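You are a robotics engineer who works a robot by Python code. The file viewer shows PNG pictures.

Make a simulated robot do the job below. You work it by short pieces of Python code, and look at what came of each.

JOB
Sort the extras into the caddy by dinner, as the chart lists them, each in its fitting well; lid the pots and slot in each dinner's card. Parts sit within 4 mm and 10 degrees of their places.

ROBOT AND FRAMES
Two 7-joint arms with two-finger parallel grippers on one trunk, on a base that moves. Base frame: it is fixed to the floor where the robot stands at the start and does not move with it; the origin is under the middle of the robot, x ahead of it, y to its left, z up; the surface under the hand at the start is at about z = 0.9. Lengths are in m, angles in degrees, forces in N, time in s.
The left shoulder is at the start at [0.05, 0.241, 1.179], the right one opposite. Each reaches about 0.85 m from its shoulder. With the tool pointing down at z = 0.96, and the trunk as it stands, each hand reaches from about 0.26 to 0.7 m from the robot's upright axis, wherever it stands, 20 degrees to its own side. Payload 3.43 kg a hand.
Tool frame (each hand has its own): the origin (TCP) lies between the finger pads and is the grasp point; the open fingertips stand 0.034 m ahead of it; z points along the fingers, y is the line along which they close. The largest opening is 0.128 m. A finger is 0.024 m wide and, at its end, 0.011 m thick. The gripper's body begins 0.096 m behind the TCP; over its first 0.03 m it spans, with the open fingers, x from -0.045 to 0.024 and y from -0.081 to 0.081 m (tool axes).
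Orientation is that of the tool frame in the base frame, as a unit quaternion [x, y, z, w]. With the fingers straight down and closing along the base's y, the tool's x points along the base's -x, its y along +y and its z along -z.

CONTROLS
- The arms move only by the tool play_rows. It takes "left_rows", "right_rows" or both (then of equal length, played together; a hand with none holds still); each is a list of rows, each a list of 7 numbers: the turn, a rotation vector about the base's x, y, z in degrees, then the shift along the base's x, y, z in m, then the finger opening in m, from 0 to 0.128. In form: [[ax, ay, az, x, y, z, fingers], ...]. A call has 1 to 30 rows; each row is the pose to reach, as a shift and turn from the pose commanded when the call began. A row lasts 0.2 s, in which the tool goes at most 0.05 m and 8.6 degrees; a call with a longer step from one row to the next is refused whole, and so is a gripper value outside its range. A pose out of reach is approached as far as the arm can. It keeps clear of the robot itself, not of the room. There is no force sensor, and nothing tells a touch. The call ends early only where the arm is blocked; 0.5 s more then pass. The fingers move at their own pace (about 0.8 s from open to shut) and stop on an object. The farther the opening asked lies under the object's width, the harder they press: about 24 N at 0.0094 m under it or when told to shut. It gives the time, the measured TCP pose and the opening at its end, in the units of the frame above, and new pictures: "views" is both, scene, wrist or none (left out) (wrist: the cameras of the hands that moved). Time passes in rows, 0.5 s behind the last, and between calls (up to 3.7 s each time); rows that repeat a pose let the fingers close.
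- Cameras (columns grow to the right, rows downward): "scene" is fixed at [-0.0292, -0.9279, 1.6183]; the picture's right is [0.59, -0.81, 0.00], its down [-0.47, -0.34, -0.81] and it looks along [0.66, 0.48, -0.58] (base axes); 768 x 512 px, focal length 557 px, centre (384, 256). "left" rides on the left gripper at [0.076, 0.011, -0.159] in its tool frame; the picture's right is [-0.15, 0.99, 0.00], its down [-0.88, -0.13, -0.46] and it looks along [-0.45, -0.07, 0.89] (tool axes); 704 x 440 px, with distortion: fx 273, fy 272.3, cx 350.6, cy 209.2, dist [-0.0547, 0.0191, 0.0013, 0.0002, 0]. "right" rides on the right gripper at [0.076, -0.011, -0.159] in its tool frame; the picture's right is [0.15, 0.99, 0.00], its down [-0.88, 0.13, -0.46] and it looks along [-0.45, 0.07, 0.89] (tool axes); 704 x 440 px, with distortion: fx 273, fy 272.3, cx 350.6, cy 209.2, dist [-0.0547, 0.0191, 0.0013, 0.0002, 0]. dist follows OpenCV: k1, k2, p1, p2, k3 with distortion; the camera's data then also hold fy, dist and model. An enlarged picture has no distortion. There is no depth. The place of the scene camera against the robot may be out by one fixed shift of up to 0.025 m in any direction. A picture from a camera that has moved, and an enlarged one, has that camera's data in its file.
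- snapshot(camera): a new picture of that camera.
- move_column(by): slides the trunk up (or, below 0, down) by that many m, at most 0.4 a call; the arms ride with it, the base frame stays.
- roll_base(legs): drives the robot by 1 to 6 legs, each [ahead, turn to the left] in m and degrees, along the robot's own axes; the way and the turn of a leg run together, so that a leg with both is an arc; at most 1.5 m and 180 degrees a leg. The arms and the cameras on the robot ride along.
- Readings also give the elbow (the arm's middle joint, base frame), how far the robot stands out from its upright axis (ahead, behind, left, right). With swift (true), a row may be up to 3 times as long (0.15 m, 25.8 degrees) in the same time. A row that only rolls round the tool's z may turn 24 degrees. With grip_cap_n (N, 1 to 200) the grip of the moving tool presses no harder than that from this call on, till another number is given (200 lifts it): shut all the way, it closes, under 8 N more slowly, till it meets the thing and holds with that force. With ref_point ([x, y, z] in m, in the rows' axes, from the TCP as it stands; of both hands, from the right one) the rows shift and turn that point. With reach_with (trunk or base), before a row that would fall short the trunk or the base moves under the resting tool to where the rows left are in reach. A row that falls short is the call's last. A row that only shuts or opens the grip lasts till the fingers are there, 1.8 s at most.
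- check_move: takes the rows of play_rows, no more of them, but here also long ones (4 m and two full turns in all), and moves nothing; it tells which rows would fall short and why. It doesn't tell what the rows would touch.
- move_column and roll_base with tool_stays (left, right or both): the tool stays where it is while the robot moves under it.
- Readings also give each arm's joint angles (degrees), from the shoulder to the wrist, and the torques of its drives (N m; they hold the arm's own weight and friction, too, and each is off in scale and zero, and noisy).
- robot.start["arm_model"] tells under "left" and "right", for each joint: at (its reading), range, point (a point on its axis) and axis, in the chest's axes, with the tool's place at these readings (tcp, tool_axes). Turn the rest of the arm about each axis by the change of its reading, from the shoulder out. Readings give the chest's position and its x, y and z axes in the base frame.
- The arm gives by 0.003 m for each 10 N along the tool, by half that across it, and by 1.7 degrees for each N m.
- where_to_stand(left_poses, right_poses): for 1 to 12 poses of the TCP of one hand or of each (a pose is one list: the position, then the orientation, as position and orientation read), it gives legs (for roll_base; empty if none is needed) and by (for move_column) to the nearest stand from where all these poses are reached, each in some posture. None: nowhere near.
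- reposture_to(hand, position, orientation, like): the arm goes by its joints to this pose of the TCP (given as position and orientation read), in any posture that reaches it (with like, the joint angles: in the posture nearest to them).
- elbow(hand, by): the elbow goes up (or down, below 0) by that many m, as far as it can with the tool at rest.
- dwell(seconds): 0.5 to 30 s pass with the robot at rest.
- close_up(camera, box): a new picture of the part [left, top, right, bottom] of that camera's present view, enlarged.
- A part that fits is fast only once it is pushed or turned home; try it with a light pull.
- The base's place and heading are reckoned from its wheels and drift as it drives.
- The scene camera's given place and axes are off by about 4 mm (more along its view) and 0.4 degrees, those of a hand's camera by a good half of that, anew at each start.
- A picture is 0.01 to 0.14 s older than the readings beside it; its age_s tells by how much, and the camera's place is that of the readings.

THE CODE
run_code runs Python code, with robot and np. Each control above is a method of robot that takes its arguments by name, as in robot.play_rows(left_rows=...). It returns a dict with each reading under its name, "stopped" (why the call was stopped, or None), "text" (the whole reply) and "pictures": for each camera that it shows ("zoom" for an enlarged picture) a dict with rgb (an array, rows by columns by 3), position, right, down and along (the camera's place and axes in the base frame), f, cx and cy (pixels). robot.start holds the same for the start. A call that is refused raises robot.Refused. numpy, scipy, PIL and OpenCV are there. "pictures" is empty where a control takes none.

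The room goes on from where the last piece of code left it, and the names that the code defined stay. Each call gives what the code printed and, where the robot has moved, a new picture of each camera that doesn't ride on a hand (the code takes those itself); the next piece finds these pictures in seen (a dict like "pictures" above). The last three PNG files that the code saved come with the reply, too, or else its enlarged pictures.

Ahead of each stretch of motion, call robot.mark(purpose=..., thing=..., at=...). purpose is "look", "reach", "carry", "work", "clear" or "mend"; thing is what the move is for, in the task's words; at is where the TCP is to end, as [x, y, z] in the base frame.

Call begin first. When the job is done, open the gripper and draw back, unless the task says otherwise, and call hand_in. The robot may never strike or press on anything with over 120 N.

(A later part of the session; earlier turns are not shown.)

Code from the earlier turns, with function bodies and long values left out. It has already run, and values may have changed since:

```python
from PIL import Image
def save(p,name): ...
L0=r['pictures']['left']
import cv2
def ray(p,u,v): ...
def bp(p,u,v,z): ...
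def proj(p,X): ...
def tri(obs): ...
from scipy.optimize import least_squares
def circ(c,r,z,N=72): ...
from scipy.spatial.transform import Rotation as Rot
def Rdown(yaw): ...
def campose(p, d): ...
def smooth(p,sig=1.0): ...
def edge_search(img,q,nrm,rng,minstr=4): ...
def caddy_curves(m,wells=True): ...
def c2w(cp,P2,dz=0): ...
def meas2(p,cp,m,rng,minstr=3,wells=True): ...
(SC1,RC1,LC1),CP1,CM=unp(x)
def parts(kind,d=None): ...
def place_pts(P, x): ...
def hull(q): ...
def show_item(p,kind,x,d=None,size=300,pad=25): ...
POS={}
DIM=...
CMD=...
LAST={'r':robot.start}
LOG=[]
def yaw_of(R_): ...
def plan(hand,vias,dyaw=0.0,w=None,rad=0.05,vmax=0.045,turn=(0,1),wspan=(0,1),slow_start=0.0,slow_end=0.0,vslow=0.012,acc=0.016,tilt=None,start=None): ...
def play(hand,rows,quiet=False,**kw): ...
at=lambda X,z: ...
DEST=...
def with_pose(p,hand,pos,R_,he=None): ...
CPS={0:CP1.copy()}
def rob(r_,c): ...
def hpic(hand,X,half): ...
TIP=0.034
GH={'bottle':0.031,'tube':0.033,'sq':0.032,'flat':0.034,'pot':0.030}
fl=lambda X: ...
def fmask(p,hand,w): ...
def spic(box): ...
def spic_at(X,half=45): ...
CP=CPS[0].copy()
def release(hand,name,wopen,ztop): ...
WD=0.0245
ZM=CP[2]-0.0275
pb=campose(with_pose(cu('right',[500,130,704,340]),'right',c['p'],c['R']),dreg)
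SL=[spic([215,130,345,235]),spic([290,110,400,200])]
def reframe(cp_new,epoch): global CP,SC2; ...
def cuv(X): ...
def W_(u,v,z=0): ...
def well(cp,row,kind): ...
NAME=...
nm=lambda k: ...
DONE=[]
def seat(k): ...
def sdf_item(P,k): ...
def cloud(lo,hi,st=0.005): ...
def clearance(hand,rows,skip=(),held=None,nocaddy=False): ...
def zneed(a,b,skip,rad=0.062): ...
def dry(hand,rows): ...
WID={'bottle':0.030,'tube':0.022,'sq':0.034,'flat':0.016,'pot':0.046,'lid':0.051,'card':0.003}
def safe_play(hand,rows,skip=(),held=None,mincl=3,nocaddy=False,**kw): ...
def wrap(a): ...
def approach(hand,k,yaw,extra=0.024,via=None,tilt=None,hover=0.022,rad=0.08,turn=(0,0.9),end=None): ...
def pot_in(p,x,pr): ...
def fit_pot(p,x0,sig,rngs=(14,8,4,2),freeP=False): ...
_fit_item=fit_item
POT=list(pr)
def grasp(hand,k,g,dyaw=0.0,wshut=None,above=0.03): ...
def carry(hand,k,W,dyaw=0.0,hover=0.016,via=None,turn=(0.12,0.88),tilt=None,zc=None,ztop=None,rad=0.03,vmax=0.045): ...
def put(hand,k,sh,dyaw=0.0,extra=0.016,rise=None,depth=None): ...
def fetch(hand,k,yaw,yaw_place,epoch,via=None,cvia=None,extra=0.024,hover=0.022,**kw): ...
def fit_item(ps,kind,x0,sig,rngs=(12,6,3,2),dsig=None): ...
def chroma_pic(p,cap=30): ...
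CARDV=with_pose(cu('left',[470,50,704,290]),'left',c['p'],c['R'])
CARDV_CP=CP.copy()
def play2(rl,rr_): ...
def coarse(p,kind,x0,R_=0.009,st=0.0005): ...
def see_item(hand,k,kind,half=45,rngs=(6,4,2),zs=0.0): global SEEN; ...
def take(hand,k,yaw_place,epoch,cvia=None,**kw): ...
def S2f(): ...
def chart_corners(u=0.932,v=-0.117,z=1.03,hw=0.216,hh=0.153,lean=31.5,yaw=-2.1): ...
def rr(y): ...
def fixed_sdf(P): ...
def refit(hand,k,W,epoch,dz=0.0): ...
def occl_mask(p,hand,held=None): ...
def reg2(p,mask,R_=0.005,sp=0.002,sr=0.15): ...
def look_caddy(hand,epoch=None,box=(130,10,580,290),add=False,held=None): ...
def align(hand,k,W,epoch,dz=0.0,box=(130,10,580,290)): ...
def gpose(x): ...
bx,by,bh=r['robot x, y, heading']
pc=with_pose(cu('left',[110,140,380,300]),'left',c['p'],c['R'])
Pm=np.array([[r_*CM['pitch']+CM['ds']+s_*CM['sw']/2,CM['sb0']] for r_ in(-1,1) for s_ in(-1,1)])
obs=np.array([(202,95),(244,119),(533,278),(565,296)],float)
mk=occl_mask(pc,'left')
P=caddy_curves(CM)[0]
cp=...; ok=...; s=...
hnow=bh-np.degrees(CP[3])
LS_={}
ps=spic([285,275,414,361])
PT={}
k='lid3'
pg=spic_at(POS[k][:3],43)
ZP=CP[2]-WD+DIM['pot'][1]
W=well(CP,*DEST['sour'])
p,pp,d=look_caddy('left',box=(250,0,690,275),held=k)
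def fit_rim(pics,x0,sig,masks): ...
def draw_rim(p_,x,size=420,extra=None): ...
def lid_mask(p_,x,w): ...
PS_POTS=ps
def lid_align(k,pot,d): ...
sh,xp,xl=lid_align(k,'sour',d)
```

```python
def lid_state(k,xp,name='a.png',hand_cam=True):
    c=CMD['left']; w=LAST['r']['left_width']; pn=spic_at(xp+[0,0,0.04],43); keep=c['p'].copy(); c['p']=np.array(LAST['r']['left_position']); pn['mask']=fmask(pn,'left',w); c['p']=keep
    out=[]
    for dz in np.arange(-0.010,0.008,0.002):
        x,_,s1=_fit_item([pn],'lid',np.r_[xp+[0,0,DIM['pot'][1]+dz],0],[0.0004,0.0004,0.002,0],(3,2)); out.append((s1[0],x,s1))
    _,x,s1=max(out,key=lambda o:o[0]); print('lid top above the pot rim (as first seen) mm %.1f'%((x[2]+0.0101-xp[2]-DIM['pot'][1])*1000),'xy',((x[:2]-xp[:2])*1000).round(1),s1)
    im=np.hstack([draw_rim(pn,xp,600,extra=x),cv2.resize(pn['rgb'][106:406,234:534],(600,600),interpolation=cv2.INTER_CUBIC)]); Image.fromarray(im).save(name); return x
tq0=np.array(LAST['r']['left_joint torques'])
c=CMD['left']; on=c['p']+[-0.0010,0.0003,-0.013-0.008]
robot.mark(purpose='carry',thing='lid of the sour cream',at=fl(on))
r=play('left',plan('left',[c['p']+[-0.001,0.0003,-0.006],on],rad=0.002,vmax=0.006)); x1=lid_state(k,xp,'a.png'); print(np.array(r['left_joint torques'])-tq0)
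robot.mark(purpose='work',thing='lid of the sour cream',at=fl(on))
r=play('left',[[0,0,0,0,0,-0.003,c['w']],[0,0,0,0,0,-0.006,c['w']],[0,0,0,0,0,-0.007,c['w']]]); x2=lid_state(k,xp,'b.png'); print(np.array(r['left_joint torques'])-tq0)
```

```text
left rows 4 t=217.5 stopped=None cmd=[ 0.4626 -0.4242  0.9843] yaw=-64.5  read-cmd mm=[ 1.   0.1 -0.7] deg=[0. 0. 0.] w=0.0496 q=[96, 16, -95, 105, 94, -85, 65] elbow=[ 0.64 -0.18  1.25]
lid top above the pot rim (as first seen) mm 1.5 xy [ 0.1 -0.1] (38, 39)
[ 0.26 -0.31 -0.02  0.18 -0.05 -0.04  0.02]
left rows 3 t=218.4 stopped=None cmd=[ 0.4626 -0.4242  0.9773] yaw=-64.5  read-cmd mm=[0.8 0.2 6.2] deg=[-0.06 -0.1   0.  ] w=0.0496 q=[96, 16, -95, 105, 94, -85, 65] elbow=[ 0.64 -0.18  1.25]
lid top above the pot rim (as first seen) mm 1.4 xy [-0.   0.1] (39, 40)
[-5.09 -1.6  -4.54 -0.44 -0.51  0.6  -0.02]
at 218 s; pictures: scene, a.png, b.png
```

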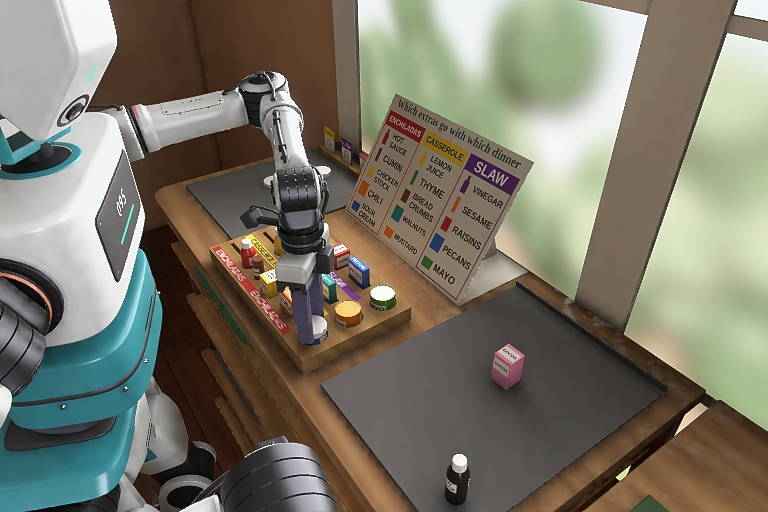

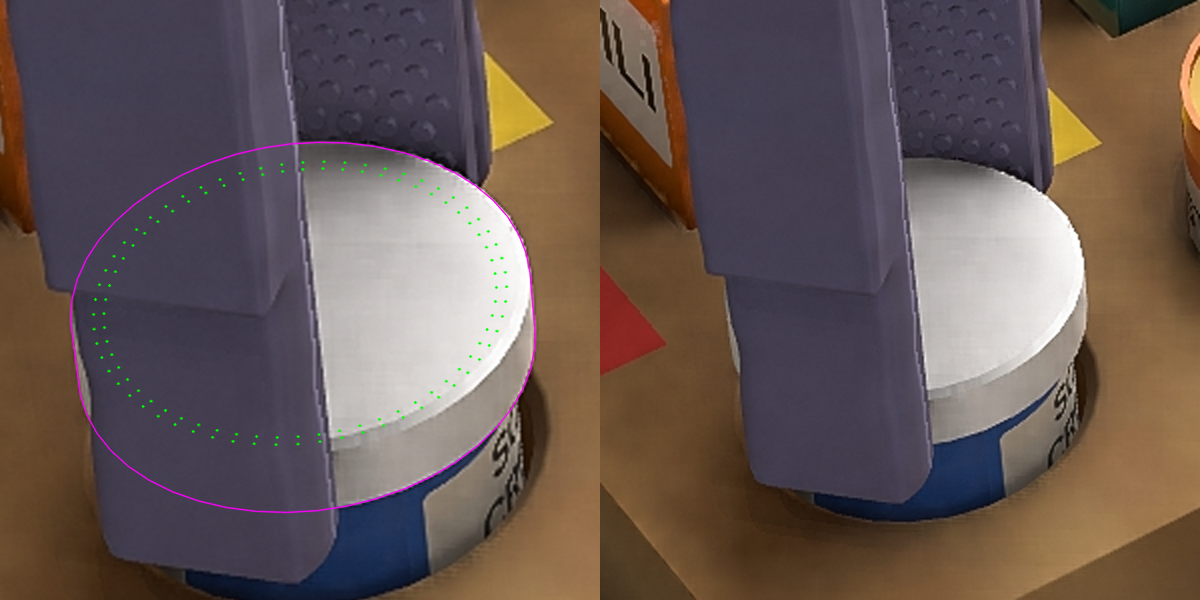

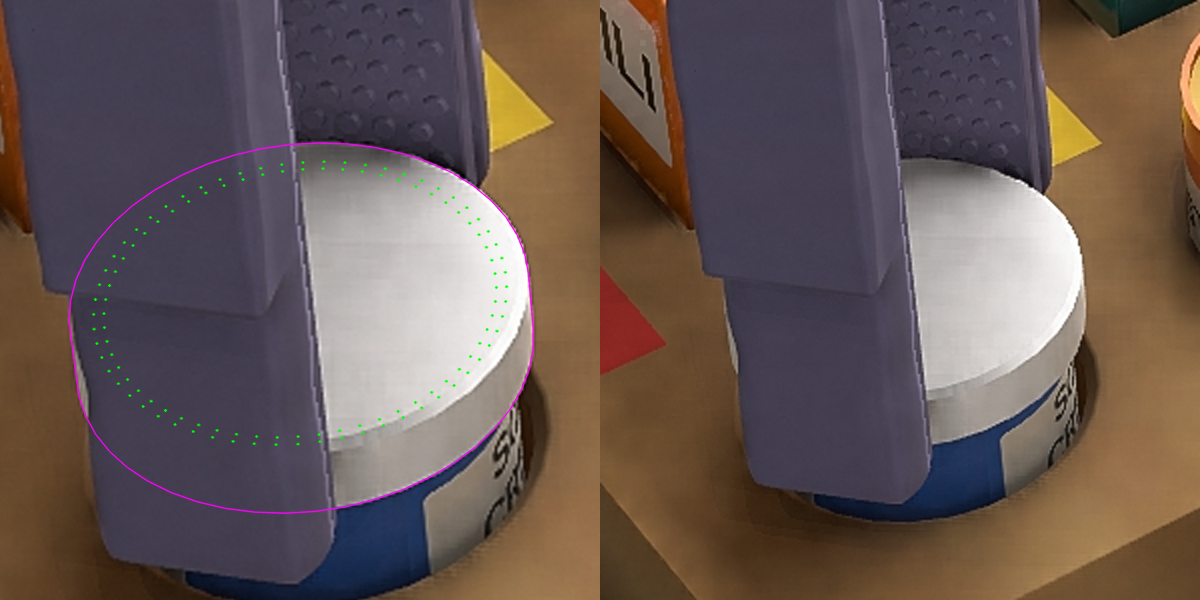

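```python
pb_=spic_at(xp+[0,0,0.04],43)
robot.mark(purpose='work',thing='lid of the sour cream',at=fl(c['p']+[0,0,0.012]))
r=play('left',[[0,0,0,0,0,0.006,c['w']],[0,0,0,0,0,0.012,c['w']]]); pa_=spic_at(xp+[0,0,0.04],43)
cr=lambda p_: cv2.resize(p_['rgb'][130:400,250:520],(600,600),interpolation=cv2.INTER_CUBIC)
Image.fromarray(np.hstack([cr(pb_),cr(pa_)])).save('a.png')
```

```text
left rows 2 t=219.2 stopped=None cmd=[ 0.4626 -0.4242  0.9893] yaw=-64.5  read-cmd mm=[-0.2 -0.6 -0.2] deg=[0. 0. 0.] w=0.0496 q=[96, 16, -95, 105, 95, -85, 65] elbow=[ 0.64 -0.18  1.25]
at 219 s; pictures: scene, a.png
```

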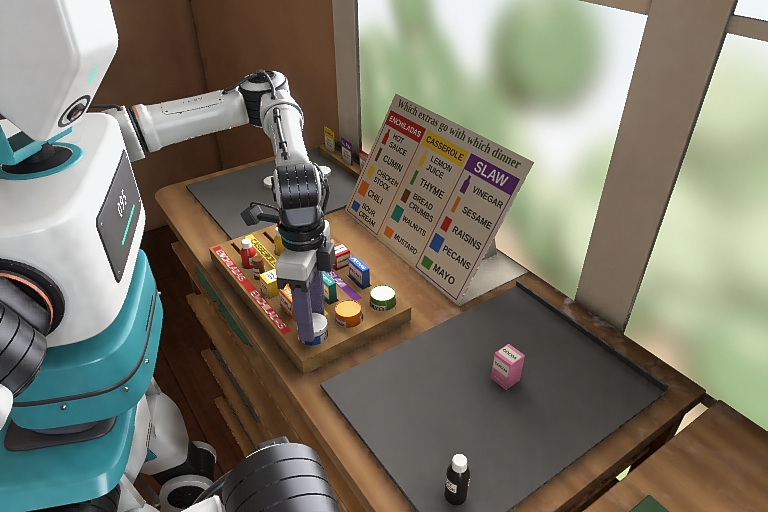

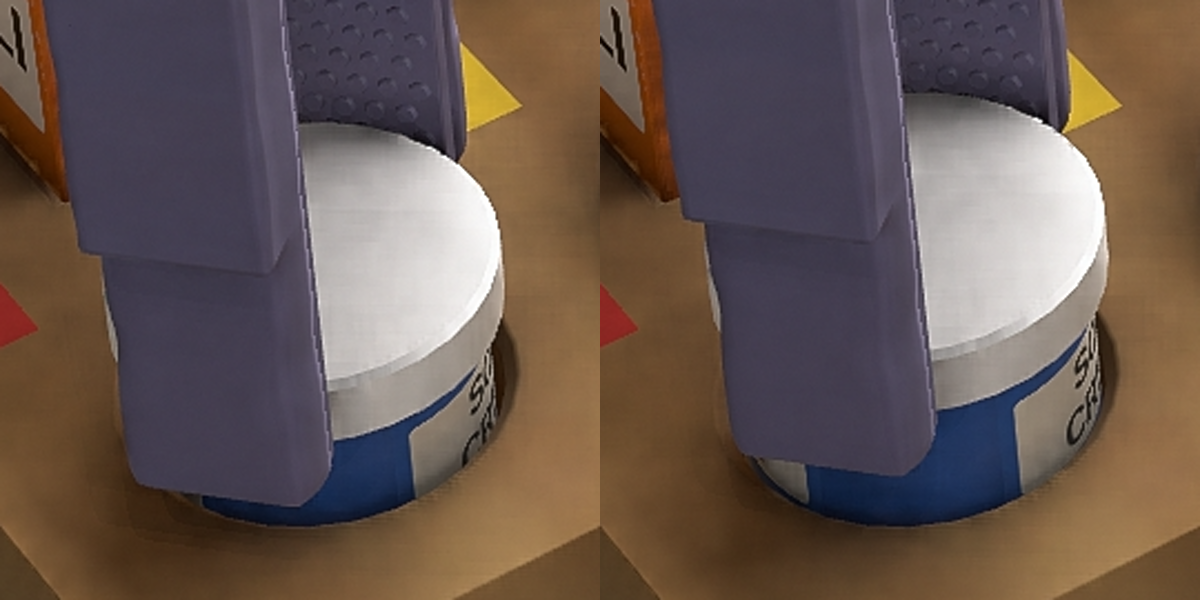

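```python
def lid_finish(k,pot,xp,down):
    c=CMD['left']; robot.mark(purpose='work',thing='lid of the '+nm(pot),at=fl(c['p']-[0,0,down]))
    play('left',[[0,0,0,0,0,-down*0.7,c['w']],[0,0,0,0,0,-down,c['w']]])
    POS[k]=np.r_[xp+[0,0,DIM['pot'][1]+0.0015-0.0101],0]; DEST[k]=DEST[pot]; DONE.append(k)
    rows=[[0,0,0,0,0,0,0.066],[0,0,0,0,0,0.04,0.066]]; cl=clearance('left',rows,[k,pot]); print(cl); assert cl[0][0]>3
    release('left','lid of the '+nm(pot),0.066,CP[2]-WD+0.0657)
def lid_fetch(k,pot,via=None,cvia=None):
    NAME[k]='lid of the '+nm(pot); c=CMD['left']
    approach('left',k,yaw_of(c['R']),via=via,hover=0.028)
    x,im,p=see_item('left',k,'lid',55); Image.fromarray(im).save('b.png')
    assert np.linalg.norm((x-POS[k])[:2])<0.005 and SEEN[0]>0.6*SEEN[1] and SEEN[0]>80
    POS[k]=x; grasp('left',k,at(x,0.9066+GH['lid']+TIP))
    W=well(CP,*DEST[pot]); carry('left',k,W,hover=0.014,ztop=ZP,via=cvia)
    p,pp,d=look_caddy('left',box=(250,0,690,275),held=k); return lid_align(k,pot,d)
lid_finish('lid3','sour',xp,0.0055)
sh,xp,xl=lid_fetch('lid1','mustard')
```

```text
left rows 2 t=219.9 stopped=None cmd=[ 0.4626 -0.4242  0.9838] yaw=-64.5  read-cmd mm=[ 1.  -0.8  1. ] deg=[0. 0. 0.] w=0.0496 q=[96, 16, -95, 105, 94, -85, 65] elbow=[ 0.64 -0.18  1.24]
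[(16, 'caddy'), (17, 'mustard'), (20, 'chili')]
left rows 4 t=221.5 stopped=None cmd=[ 0.4626 -0.4242  1.0235] yaw=-64.5  read-cmd mm=[ 1.4 -0.2 -1.1] deg=[-0.1   0.06 -0.06] w=0.0656 q=[99, 16, -92, 104, 98, -89, 65] elbow=[ 0.64 -0.18  1.27]
  clearance [(18, 'lemon'), (19, 'vinegar'), (24, 'chili')]
left rows 17 t=225.3 stopped=None cmd=[0.8406 0.0629 0.9787] yaw=-64.5  read-cmd mm=[ 0.9 -0.6 -0.5] deg=[-0.13  0.22  0.1 ] w=0.0757 q=[88, 94, -89, 84, 90, -89, -33] elbow=[0.57 0.2  1.22]
lid1 seen [0.8422 0.0613 0.9066] yaw 0.0 diff mm [ 1.6 -1.6  0. ] 0.0 (159, 176)
  clearance [(71, 'lid2'), (159, 'c_cass'), (162, 'c_slaw')] own [(12, 'lid1')]
left rows 4 t=226.9 stopped=None cmd=[0.8422 0.0613 0.9426] yaw=-64.5  read-cmd mm=[ 0.8  0.  -0.4] deg=[-0.04  0.16  0.1 ] w=0.0489 q=[84, 93, -92, 83, 91, -83, -33] elbow=[0.58 0.2  1.21]
  clearance [(14, 'mustard'), (14, 'vinegar'), (22, 'lid3')]
left rows 19 t=231.1 stopped=None cmd=[ 0.5343 -0.4467  1.0053] yaw=-64.5  read-cmd mm=[-0.6 -1.2 -2.6] deg=[-0.13  0.22  0.1 ] w=0.0489 q=[91, 19, -87, 94, 92, -93, 52] elbow=[ 0.65 -0.17  1.22]
caddy view: cam corr mm [-0.9 -0.9 -1.5] deg [-0.03  0.11  0.14] [104.0, 107.0, 230.0, 291.0, 14.9]
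lid [ 0.533  -0.4469  0.9688] tilt [0.1 0.7] (158, 170) vs grip model [-0.3  0.7  1. ] pot off well [ 1.4  1.4 -0.5] (286, 293)
shift to rim mm [  2.8   1.7 -14. ]
at 231 s; pictures: scene, b.png, a.png
```

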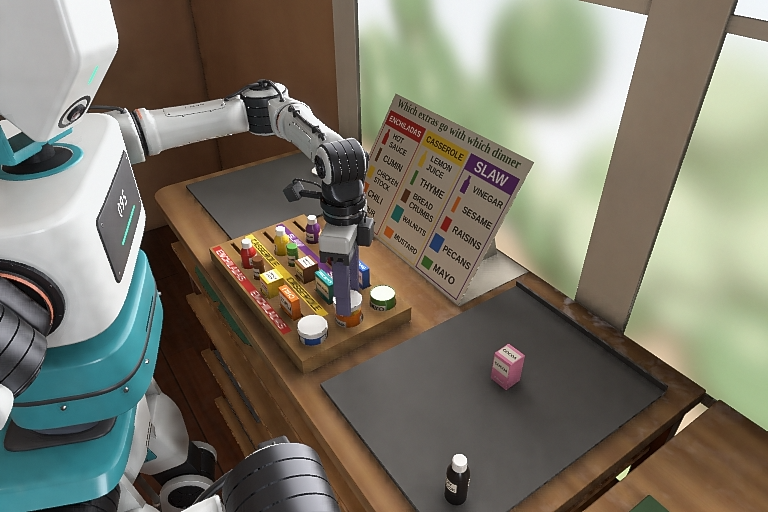

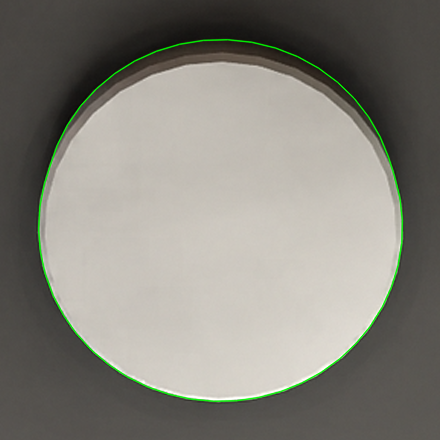

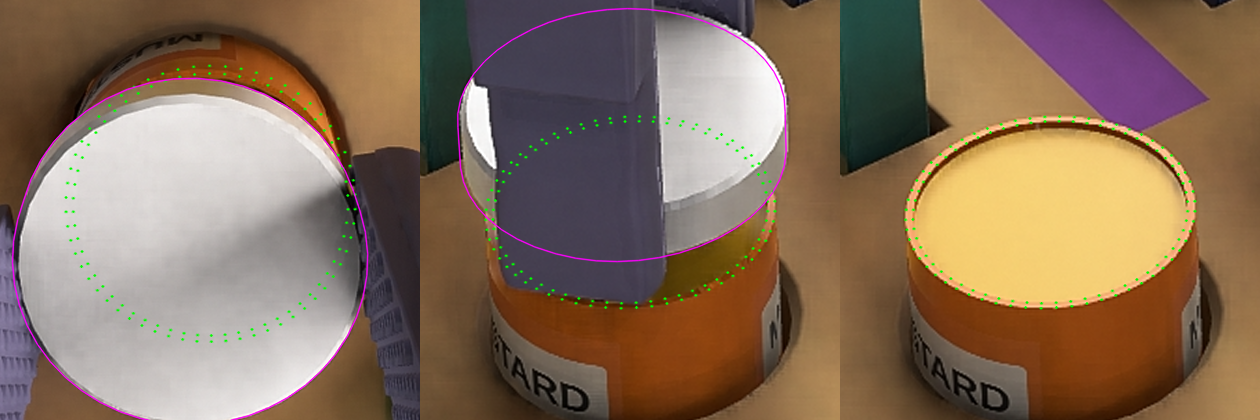

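```python
def pot_refit(pot,d,xl):
    W=well(CP,*DEST[pot]); w=LAST['r']['left_width']; ph=campose(hpic('left',at(W,ZP+0.004),42),d); out=[]
    for o in [(0,0)]+[(0.0008*np.cos(a),0.0008*np.sin(a)) for a in np.arange(8)*np.pi/4]:
        out.append(fit_rim([PS_POTS],W-[o[0],o[1],WD-0.0002],np.array([0.002,0.002,0.00005]),[None]))
    print([(((o[0]-W)[:2]*1000).round(1).tolist(),o[1][0]) for o in out]); xp=max(out,key=lambda o:o[1][0])[0]
    Image.fromarray(np.hstack([draw_rim(ph,xp,700),draw_rim(PS_POTS,xp,700)])).save('a.png'); sh=xp+[0,0,DIM['pot'][1]]-xl[:3]; print((sh*1000).round(1)); return sh,xp
k='lid1'; p,pp,d=look_caddy('left',box=(250,0,690,275),held=k); sh,xp=pot_refit('mustard',d,xl)
```

```text
caddy view: cam corr mm [-0.9 -0.9 -1.5] deg [-0.03  0.11  0.14] [103.0, 107.0, 225.0, 291.0, 14.9]
[([-0.0, -0.3], 148), ([-0.4, 0.3], 138), ([-0.0, -0.3], 153), ([0.1, -0.3], 153), ([0.2, -0.3], 151), ([0.1, -0.3], 154), ([0.9, 0.9], 283), ([-0.4, 0.3], 140), ([-0.4, 0.3], 141)]
[  2.2   1.2 -13.3]
at 231 s; pictures: a.png
```

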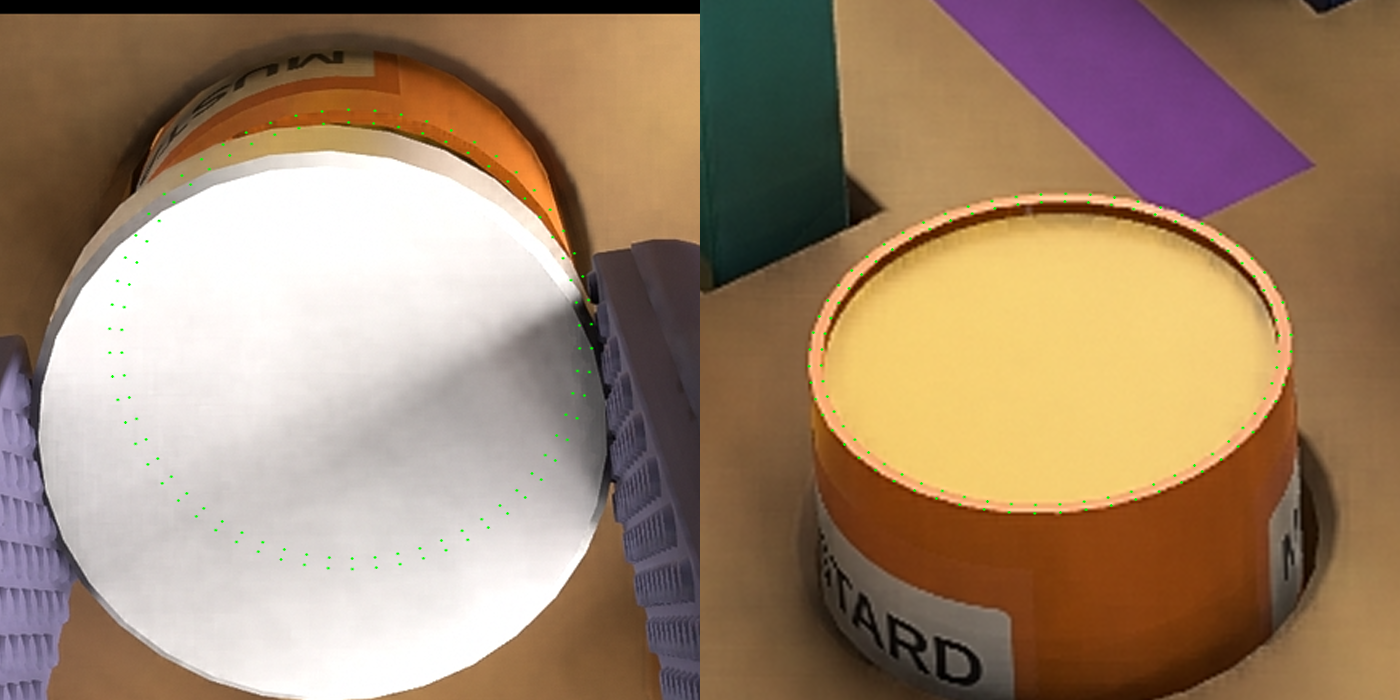

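```python
def lid_on(k,pot,sh,xp):
    c=CMD['left']; on=c['p']+[sh[0],sh[1],sh[2]-0.008]; w=c['w']
    robot.mark(purpose='carry',thing='lid of the '+nm(pot),at=fl(on))
    r=play('left',plan('left',[c['p']+[sh[0],sh[1],-0.006],on],rad=0.002,vmax=0.006)); x1=lid_state(k,xp,'a.png'); z1=LOG[-1][3][2]
    assert x1[2]+0.0101-xp[2]-DIM['pot'][1]<0.0045,'lid rides high'
    extra=max(0,x1[2]+0.0101-xp[2]-DIM['pot'][1]-0.0015)
    robot.mark(purpose='work',thing='lid of the '+nm(pot),at=fl(on))
    r=play('left',[[0,0,0,0,0,-0.003,w],[0,0,0,0,0,-0.006-extra,w],[0,0,0,0,0,-0.007-extra,w]]); x2=lid_state(k,xp,'a.png'); pb_=spic_at(xp+[0,0,0.04],43); print('pressed by mm %.1f'%((LOG[-1][3][2]-z1)*1000))
    r=play('left',[[0,0,0,0,0,0.006,w],[0,0,0,0,0,0.012,w]]); pa_=spic_at(xp+[0,0,0.04],43)
    Image.fromarray(np.hstack([cr(pb_),cr(pa_)])).save('b.png')
lid_on('lid1','mustard',np.array([0.0014,0.0004,-0.0133]),xp)
```

```text
left rows 4 t=232.2 stopped=None cmd=[ 0.5357 -0.4463  0.984 ] yaw=-64.5  read-cmd mm=[-0.4  0.1 -0.5] deg=[-0.04  0.16  0.1 ] w=0.0489 q=[89, 19, -88, 94, 90, -91, 52] elbow=[ 0.65 -0.17  1.21]
lid top above the pot rim (as first seen) mm 2.1 xy [ 0.5 -0.5] (34, 36)
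left rows 3 t=232.9 stopped=None cmd=[ 0.5357 -0.4463  0.9763] yaw=-64.5  read-cmd mm=[-0.5  0.1  7.1] deg=[-0.19  0.12  0.1 ] w=0.0489 q=[89, 19, -88, 94, 89, -91, 52] elbow=[ 0.65 -0.17  1.21]
lid top above the pot rim (as first seen) mm 2.3 xy [ 0.1 -0.3] (35, 36)
pressed by mm 7.5
left rows 2 t=233.7 stopped=None cmd=[ 0.5357 -0.4463  0.9883] yaw=-64.5  read-cmd mm=[-0.1  0.2 -0.9] deg=[-0.13  0.22  0.1 ] w=0.0489 q=[89, 19, -88, 94, 90, -92, 52] elbow=[ 0.65 -0.17  1.21]
at 234 s; pictures: scene, a.png, b.png
```

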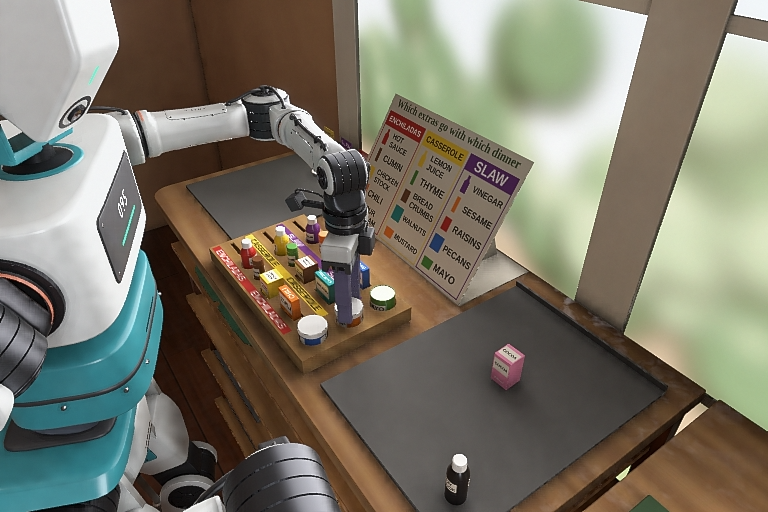

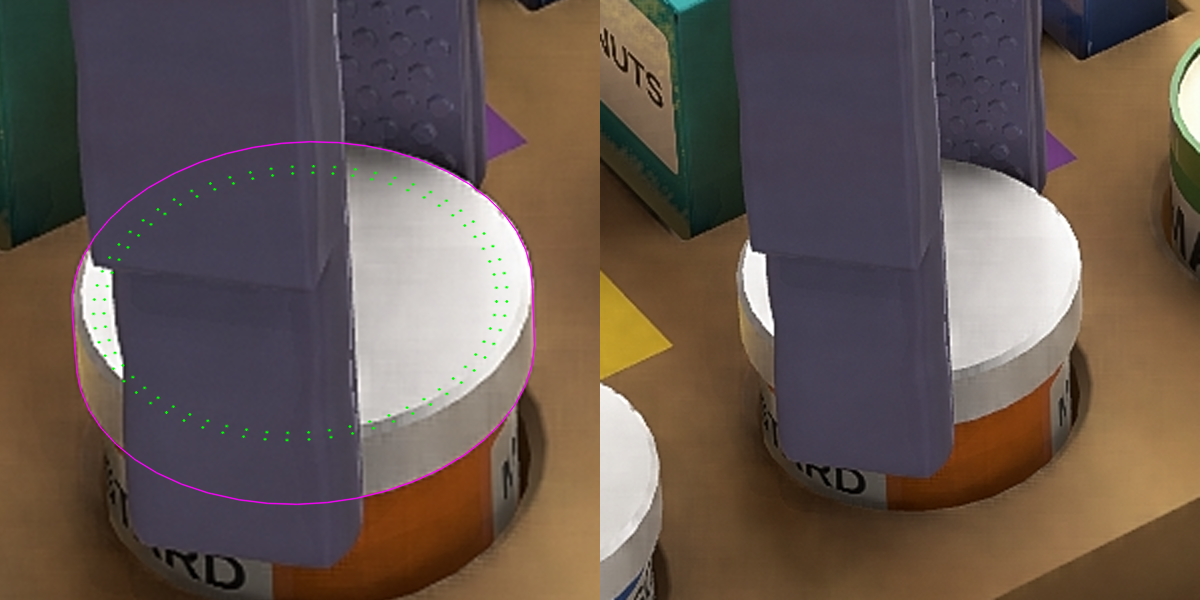

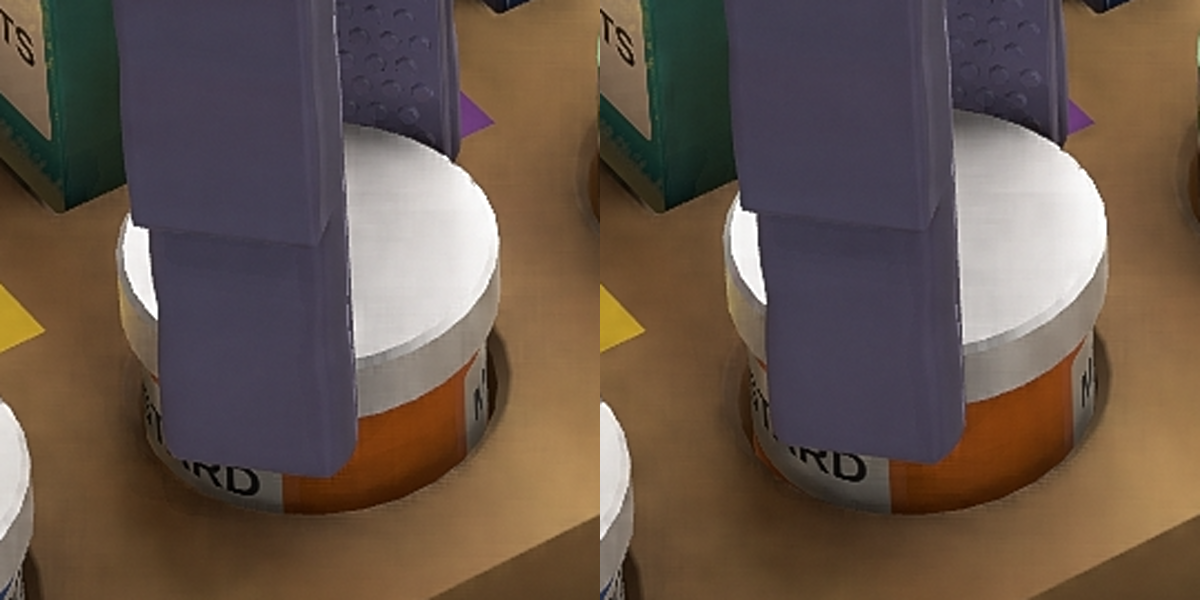

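```python
lid_finish('lid1','mustard',xp,0.0045)
sh,xp,xl=lid_fetch('lid2','mayo')
k='lid2'; p,pp,d=look_caddy('left',box=(250,0,690,275),held=k); sh2,xp2=pot_refit('mayo',d,xl)
```

```text
left rows 2 t=234.3 stopped=None cmd=[ 0.5357 -0.4463  0.9838] yaw=-64.5  read-cmd mm=[-0.2 -0.  -0.2] deg=[-0.13  0.22  0.1 ] w=0.0489 q=[89, 19, -88, 94, 89, -92, 51] elbow=[ 0.65 -0.17  1.21]
[(14, 'lid3'), (16, 'caddy'), (16, 'mayo')]
left rows 4 t=236.0 stopped=None cmd=[ 0.5357 -0.4463  1.0235] yaw=-64.5  read-cmd mm=[-0.  -0.8 -0.8] deg=[-0.23  0.28  0.1 ] w=0.0656 q=[92, 19, -86, 93, 93, -95, 51] elbow=[ 0.65 -0.17  1.23]
  clearance [(18, 'vinegar'), (25, 'walnuts'), (26, 'pecans')]
left rows 17 t=239.8 stopped=None cmd=[ 0.9575 -0.0002  0.9787] yaw=-64.5  read-cmd mm=[0.  0.9 1.1] deg=[ 0.1  -0.06 -0.32] w=0.0753 q=[86, 64, -82, 39, 85, -91, -48] elbow=[0.66 0.07 1.21]
lid2 seen [ 0.957  -0.0004  0.9066] yaw 0.0 diff mm [-0.4 -0.2  0. ] 0.0 (137, 165)
  clearance [(31, 'c_slaw'), (46, 'c_cass'), (93, 'c_ench')] own [(12, 'lid2')]
left rows 4 t=241.4 stopped=None cmd=[ 0.957  -0.0004  0.9426] yaw=-64.5  read-cmd mm=[ 0.8 -0.6  0. ] deg=[ 0.16  0.04 -0.16] w=0.0501 q=[82, 63, -86, 38, 90, -86, -48] elbow=[0.67 0.06 1.2 ]
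  clearance [(14, 'mayo'), (14, 'pecans'), (22, 'lid1')]
left rows 18 t=245.4 stopped=None cmd=[ 0.605  -0.4688  1.0053] yaw=-64.5  read-cmd mm=[ 0.4 -0.3  0.6] deg=[-0.16 -0.04 -0.06] w=0.0501 q=[91, 18, -86, 79, 90, -94, 37] elbow=[ 0.65 -0.17  1.22]
caddy view: cam corr mm [ 1.2 -1.4 -0.3] deg [-0.03 -0.02 -0.03] [56.0, 56.0, 90.0, 121.0, 14.9]
lid [ 0.6062 -0.4703  0.9697] tilt [-0.4 -0. ] (181, 189) vs grip model [0.  0.  0.7] pot off well [ 0.6 -0.7  0.3] (319, 330)
shift to rim mm [ -0.6   0.7 -14.1]
caddy view: cam corr mm [ 1.2 -1.4 -0.3] deg [-0.03 -0.02 -0.02] [56.0, 56.0, 88.0, 121.0, 14.9]
[([-0.7, -1.3], 150), ([-0.6, -1.2], 162), ([-0.7, -1.5], 154), ([-0.7, -1.5], 155), ([0.7, -0.7], 304), ([0.7, -0.7], 304), ([-0.6, -0.8], 158), ([-0.6, -0.6], 152), ([-0.6, -0.9], 160)]
[ -0.5   0.8 -14.2]
at 245 s; pictures: scene, b.png, a.png
```

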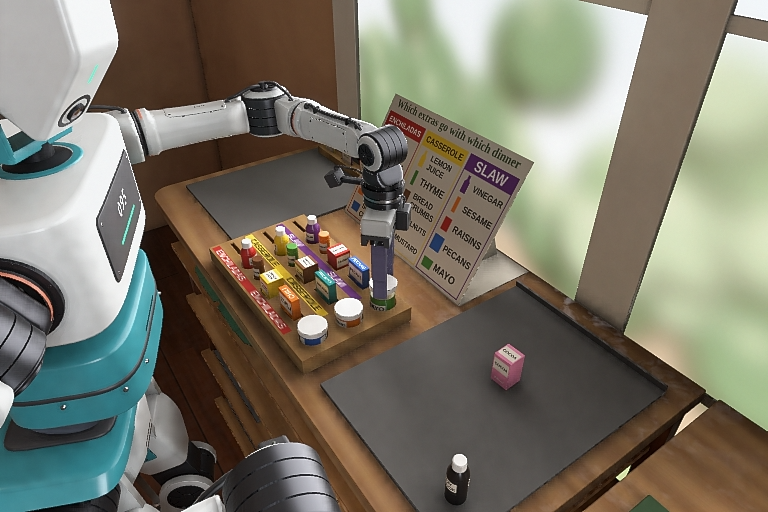

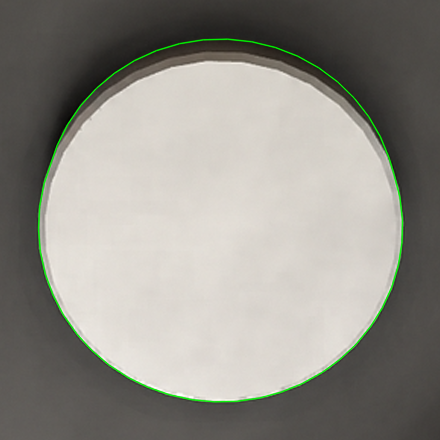

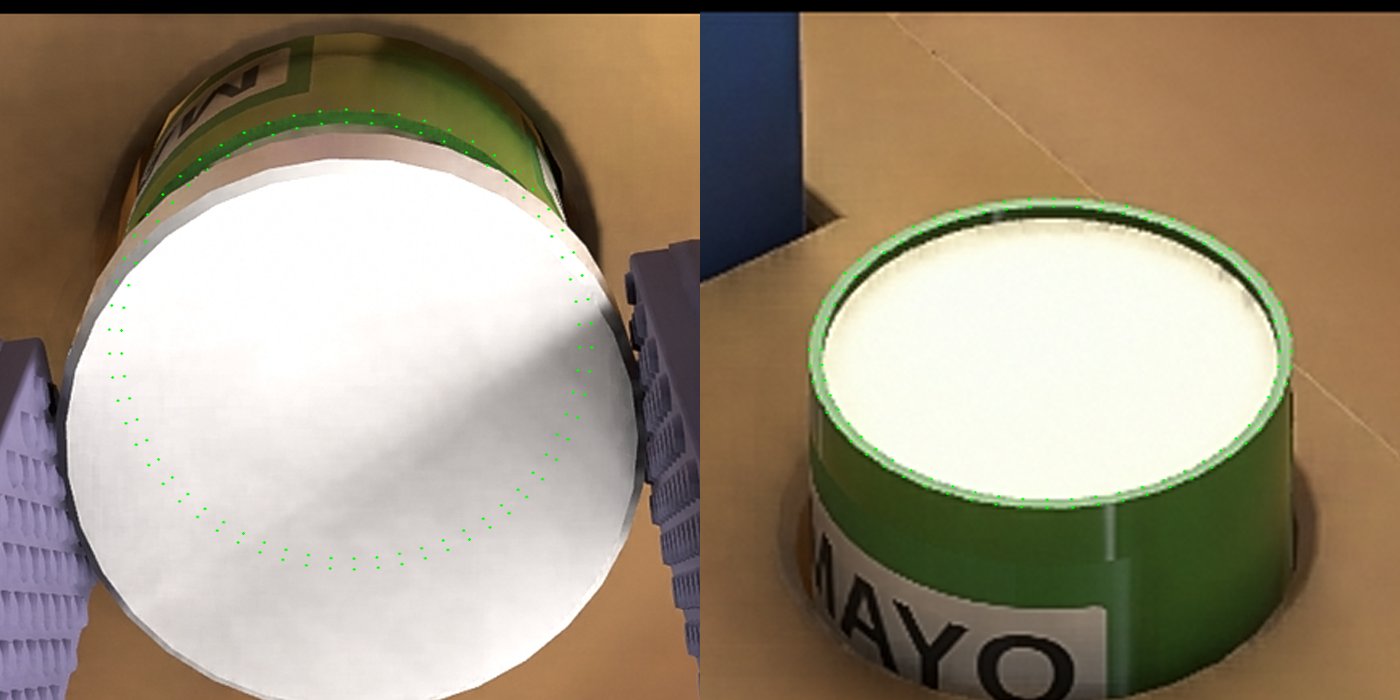

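```python
xp=xp2; lid_on('lid2','mayo',np.array([-0.0005,0.0006,-0.0142]),xp)
```

```text
left rows 4 t=246.5 stopped=None cmd=[ 0.6045 -0.4682  0.9831] yaw=-64.5  read-cmd mm=[ 1.  -0.9  0.7] deg=[-0.06 -0.1  -0.06] w=0.0501 q=[88, 19, -87, 79, 88, -92, 37] elbow=[ 0.65 -0.17  1.21]
lid top above the pot rim (as first seen) mm 2.3 xy [-0.1  0.7] (48, 50)
left rows 3 t=247.6 stopped=None cmd=[ 0.6045 -0.4682  0.9753] yaw=-64.5  read-cmd mm=[ 1.  -0.1  7.2] deg=[-0.28 -0.23 -0.06] w=0.0506 q=[89, 19, -88, 79, 89, -91, 37] elbow=[ 0.65 -0.17  1.22]
lid top above the pot rim (as first seen) mm 2.4 xy [0.  0.3] (45, 47)
pressed by mm 6.5
left rows 2 t=248.3 stopped=None cmd=[ 0.6045 -0.4682  0.9873] yaw=-64.5  read-cmd mm=[ 0.6  0.3 -1.1] deg=[-0.04  0.16 -0.06] w=0.0501 q=[90, 19, -88, 79, 89, -92, 37] elbow=[ 0.65 -0.17  1.22]
at 248 s; pictures: scene, a.png, b.png
```

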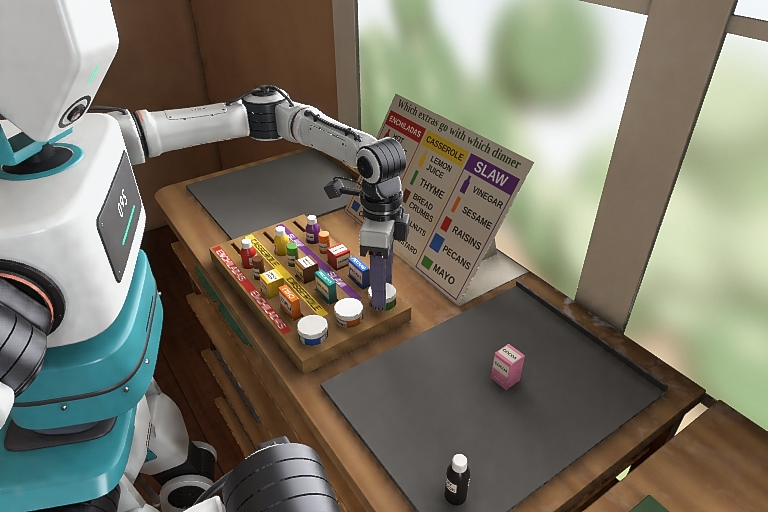

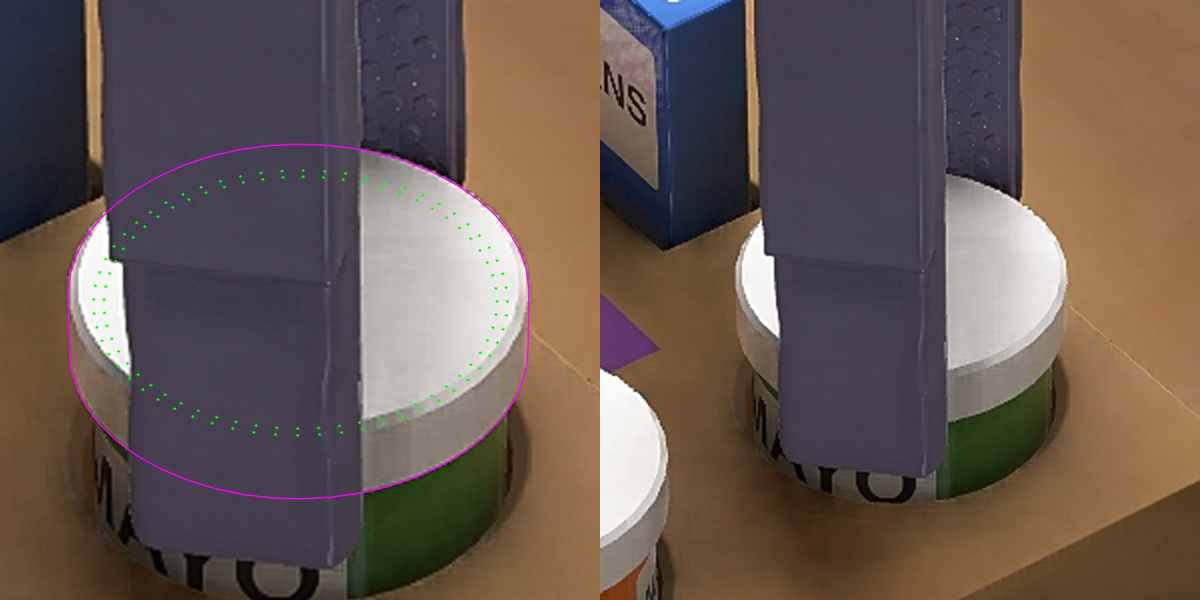

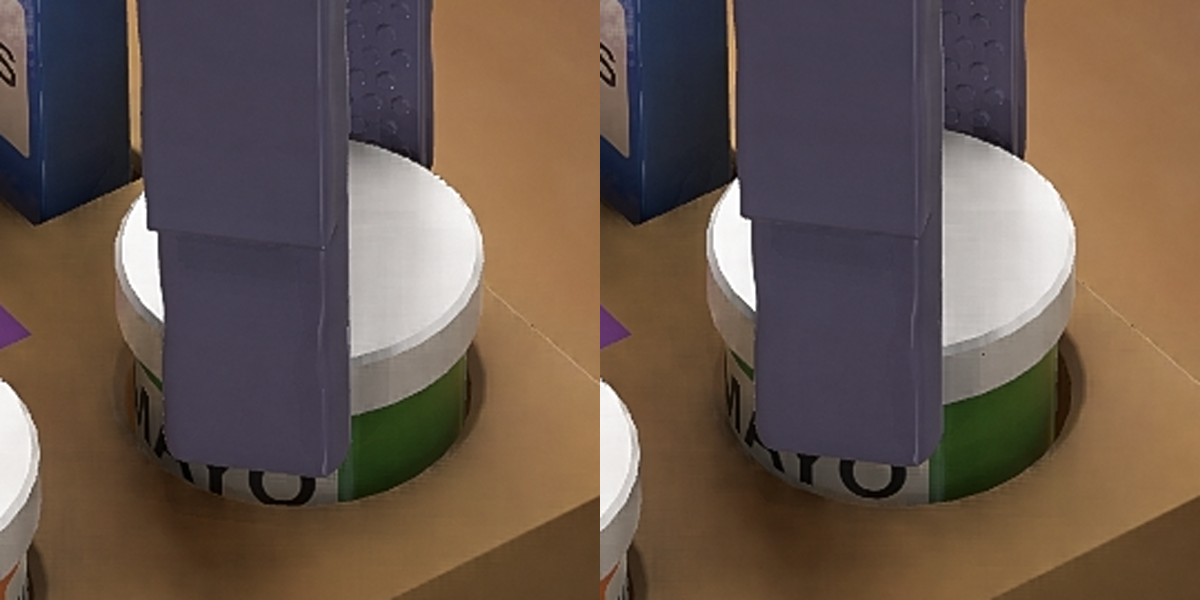

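```python
lid_finish('lid2','mayo',xp,0.0035)
def to_now(p_,cp_old):
    Rz=Rot.from_euler('z',CP[3]-cp_old[3]); q=dict(p_); q['position']=Rz.apply(p_['position']-np.r_[cp_old[:2],0])+np.r_[CP[:2],0]
    for k_ in('right','down','along'): q[k_]=Rz.apply(p_[k_])
    return q
CV=to_now(CARDV,CARDV_CP); PB=to_now(pb,CPS[0]); SLc=to_now(SL[1],CPS[0])
U3=lambda X: np.r_[cuv(X),X[2]].round(4)
for name_,obs in {'cass TL front':[(CV,458,258),(SLc,264,94)],'cass TR front':[(CV,430,353),(SLc,319,126)],'cass slot L':[(CV,369,215),(SLc,272,214)],'cass slot R':[(CV,352,299),(SLc,324,248)],
   'rack TL':[(CV,331,177),(SLc,230,203)],'ench TL':[(PB,639,366),(SLc,464,222)]}.items():
    X,e=tri(obs); print(name_,U3(X),e)
for q in [(522,60),(462,251)]: print('post foot on counter plane',[U3(bp(CV,*q,z)).tolist() for z in (0.903,0.92)])
print('counter back-left corner',U3(bp(CV,527,30,0.903)))
# vertical post edge seen from both cameras
def vplane(p_,a,b):
    o,d1=ray(p_,*a); _,d2=ray(p_,*b); nn=np.cross(d1,d2); nn/=np.linalg.norm(nn); return nn,nn@o
n1,c1=vplane(CV,(464,251),(703,365)); n2,c2=vplane(SLc,(474,5),(481,220))
for z in (0.95,1.1,1.25): X=np.linalg.solve(np.array([n1,n2,[0,0,1]]),[c1,c2,z]); print('post right edge',U3(X))
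n1,c1=vplane(CV,(522,66),(703,76)); n2,c2=vplane(SLc,(346,5),(353,170))
for z in (0.95,1.1,1.25): X=np.linalg.solve(np.array([n1,n2,[0,0,1]]),[c1,c2,z]); print('post left edge',U3(X))
pcs=spic([312,115,386,170]); save(pcs,'a.png')
```

```text
left rows 2 t=248.9 stopped=None cmd=[ 0.6045 -0.4682  0.9838] yaw=-64.5  read-cmd mm=[ 0.4  0.4 -0.4] deg=[-0.19  0.12 -0.06] w=0.0501 q=[89, 19, -88, 79, 89, -91, 37] elbow=[ 0.65 -0.17  1.21]
[(13, 'lid1'), (15, 'mustard'), (16, 'caddy')]
left rows 4 t=250.6 stopped=None cmd=[ 0.6045 -0.4682  1.0235] yaw=-64.5  read-cmd mm=[ 1.8 -0.3 -1.6] deg=[-0.1   0.06 -0.06] w=0.0663 q=[92, 18, -86, 78, 91, -95, 37] elbow=[ 0.65 -0.17  1.23]
cass TL front [0.983  0.3862 0.9896] [0.0006, 0.0006]
cass TR front [0.9831 0.3357 0.99  ] [0.0001, 0.0001]
cass slot L [0.9831 0.3856 0.9267] [0.0015, 0.0015]
cass slot R [0.9814 0.3335 0.9285] [0.0013, 0.0013]
rack TL [0.9669 0.4078 0.9249] [0.0042, 0.0042]
ench TL [0.9791 0.2052 0.9898] [0.0004, 0.0004]
post foot on counter plane [[1.0655, 0.4511, 0.903], [1.05, 0.4538, 0.92]]
post foot on counter plane [[1.0632, 0.3422, 0.903], [1.0478, 0.3514, 0.92]]
counter back-left corner [1.0636 0.4654 0.903 ]
post right edge [1.0742 0.3356 0.95  ]
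post right edge [1.0733 0.3349 1.1   ]
post right edge [1.0724 0.3341 1.25  ]
post left edge [1.068  0.4472 0.95  ]
post left edge [1.0689 0.4451 1.1   ]
post left edge [1.0697 0.4431 1.25  ]
at 251 s; pictures: scene, a.png
```

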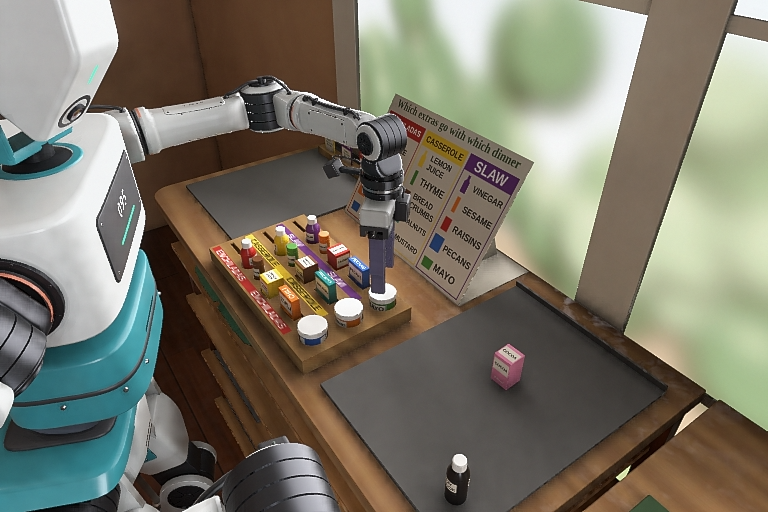

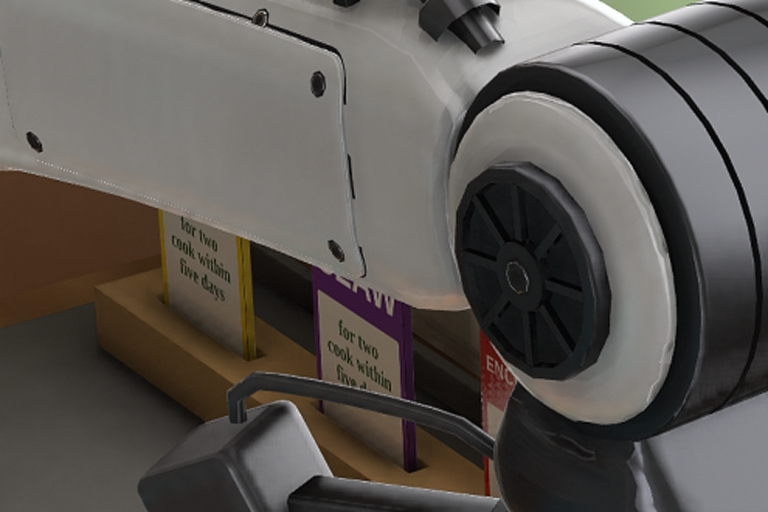

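```python
c=CMD['right']; snr=with_pose(robot.snapshot(camera='right')['pictures']['right'],'right',c['p'],c['R']); im=snr['rgb'].copy()
def floor_grid(p_,im):
    for u in np.arange(-1.2,0.61,0.3):
        for v in np.arange(-1.5,1.21,0.3):
            X=W_(u,v,0); dd=(X-p_['position'])@p_['along']
            if dd>0.45*np.linalg.norm(X-p_['position']):
                q=proj(p_,X)[0]
                if 0<q[0]<704 and 0<q[1]<440: cv2.circle(im,(int(q[0]),int(q[1])),2,(0,255,0),-1); cv2.putText(im,'%.1f,%.1f'%(u,v),(int(q[0])+3,int(q[1])),0,0.33,(255,255,0),1)
    return im
Image.fromarray(floor_grid(snr,im)).resize((1056,660)).save('a.png')
c=CMD['left']; snl=with_pose(robot.snapshot(camera='left')['pictures']['left'],'left',c['p'],c['R']); Image.fromarray(floor_grid(snl,snl['rgb'].copy())).resize((1056,660)).save('b.png')
pth=to_now(with_pose({k_:L0[k_] for k_ in('f','fy','cx','cy','dist')},'left',np.array([0.8869,0.1629,1.0278]),Rdown(-107.3)),CPS[1])
for q in [(55,255),(0,280),(105,310),(82,262)]: print(q,[U3(bp(pth,*q,z)).round(2).tolist() for z in (0,0.4,0.75)])
```

```text
(55, 255) [[-0.96, -0.15, 0.0], [-0.37, 0.07, 0.4], [0.16, 0.26, 0.75]]
(0, 280) [[-1.4, -0.27, 0.0], [-0.65, -0.01, 0.4], [-0.0, 0.21, 0.75]]
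(105, 310) [[-0.92, -0.59, 0.0], [-0.34, -0.23, 0.4], [0.17, 0.1, 0.75]]
(82, 262) [[-0.84, -0.22, 0.0], [-0.28, 0.02, 0.4], [0.2, 0.23, 0.75]]
at 251 s; pictures: a.png, b.png
```

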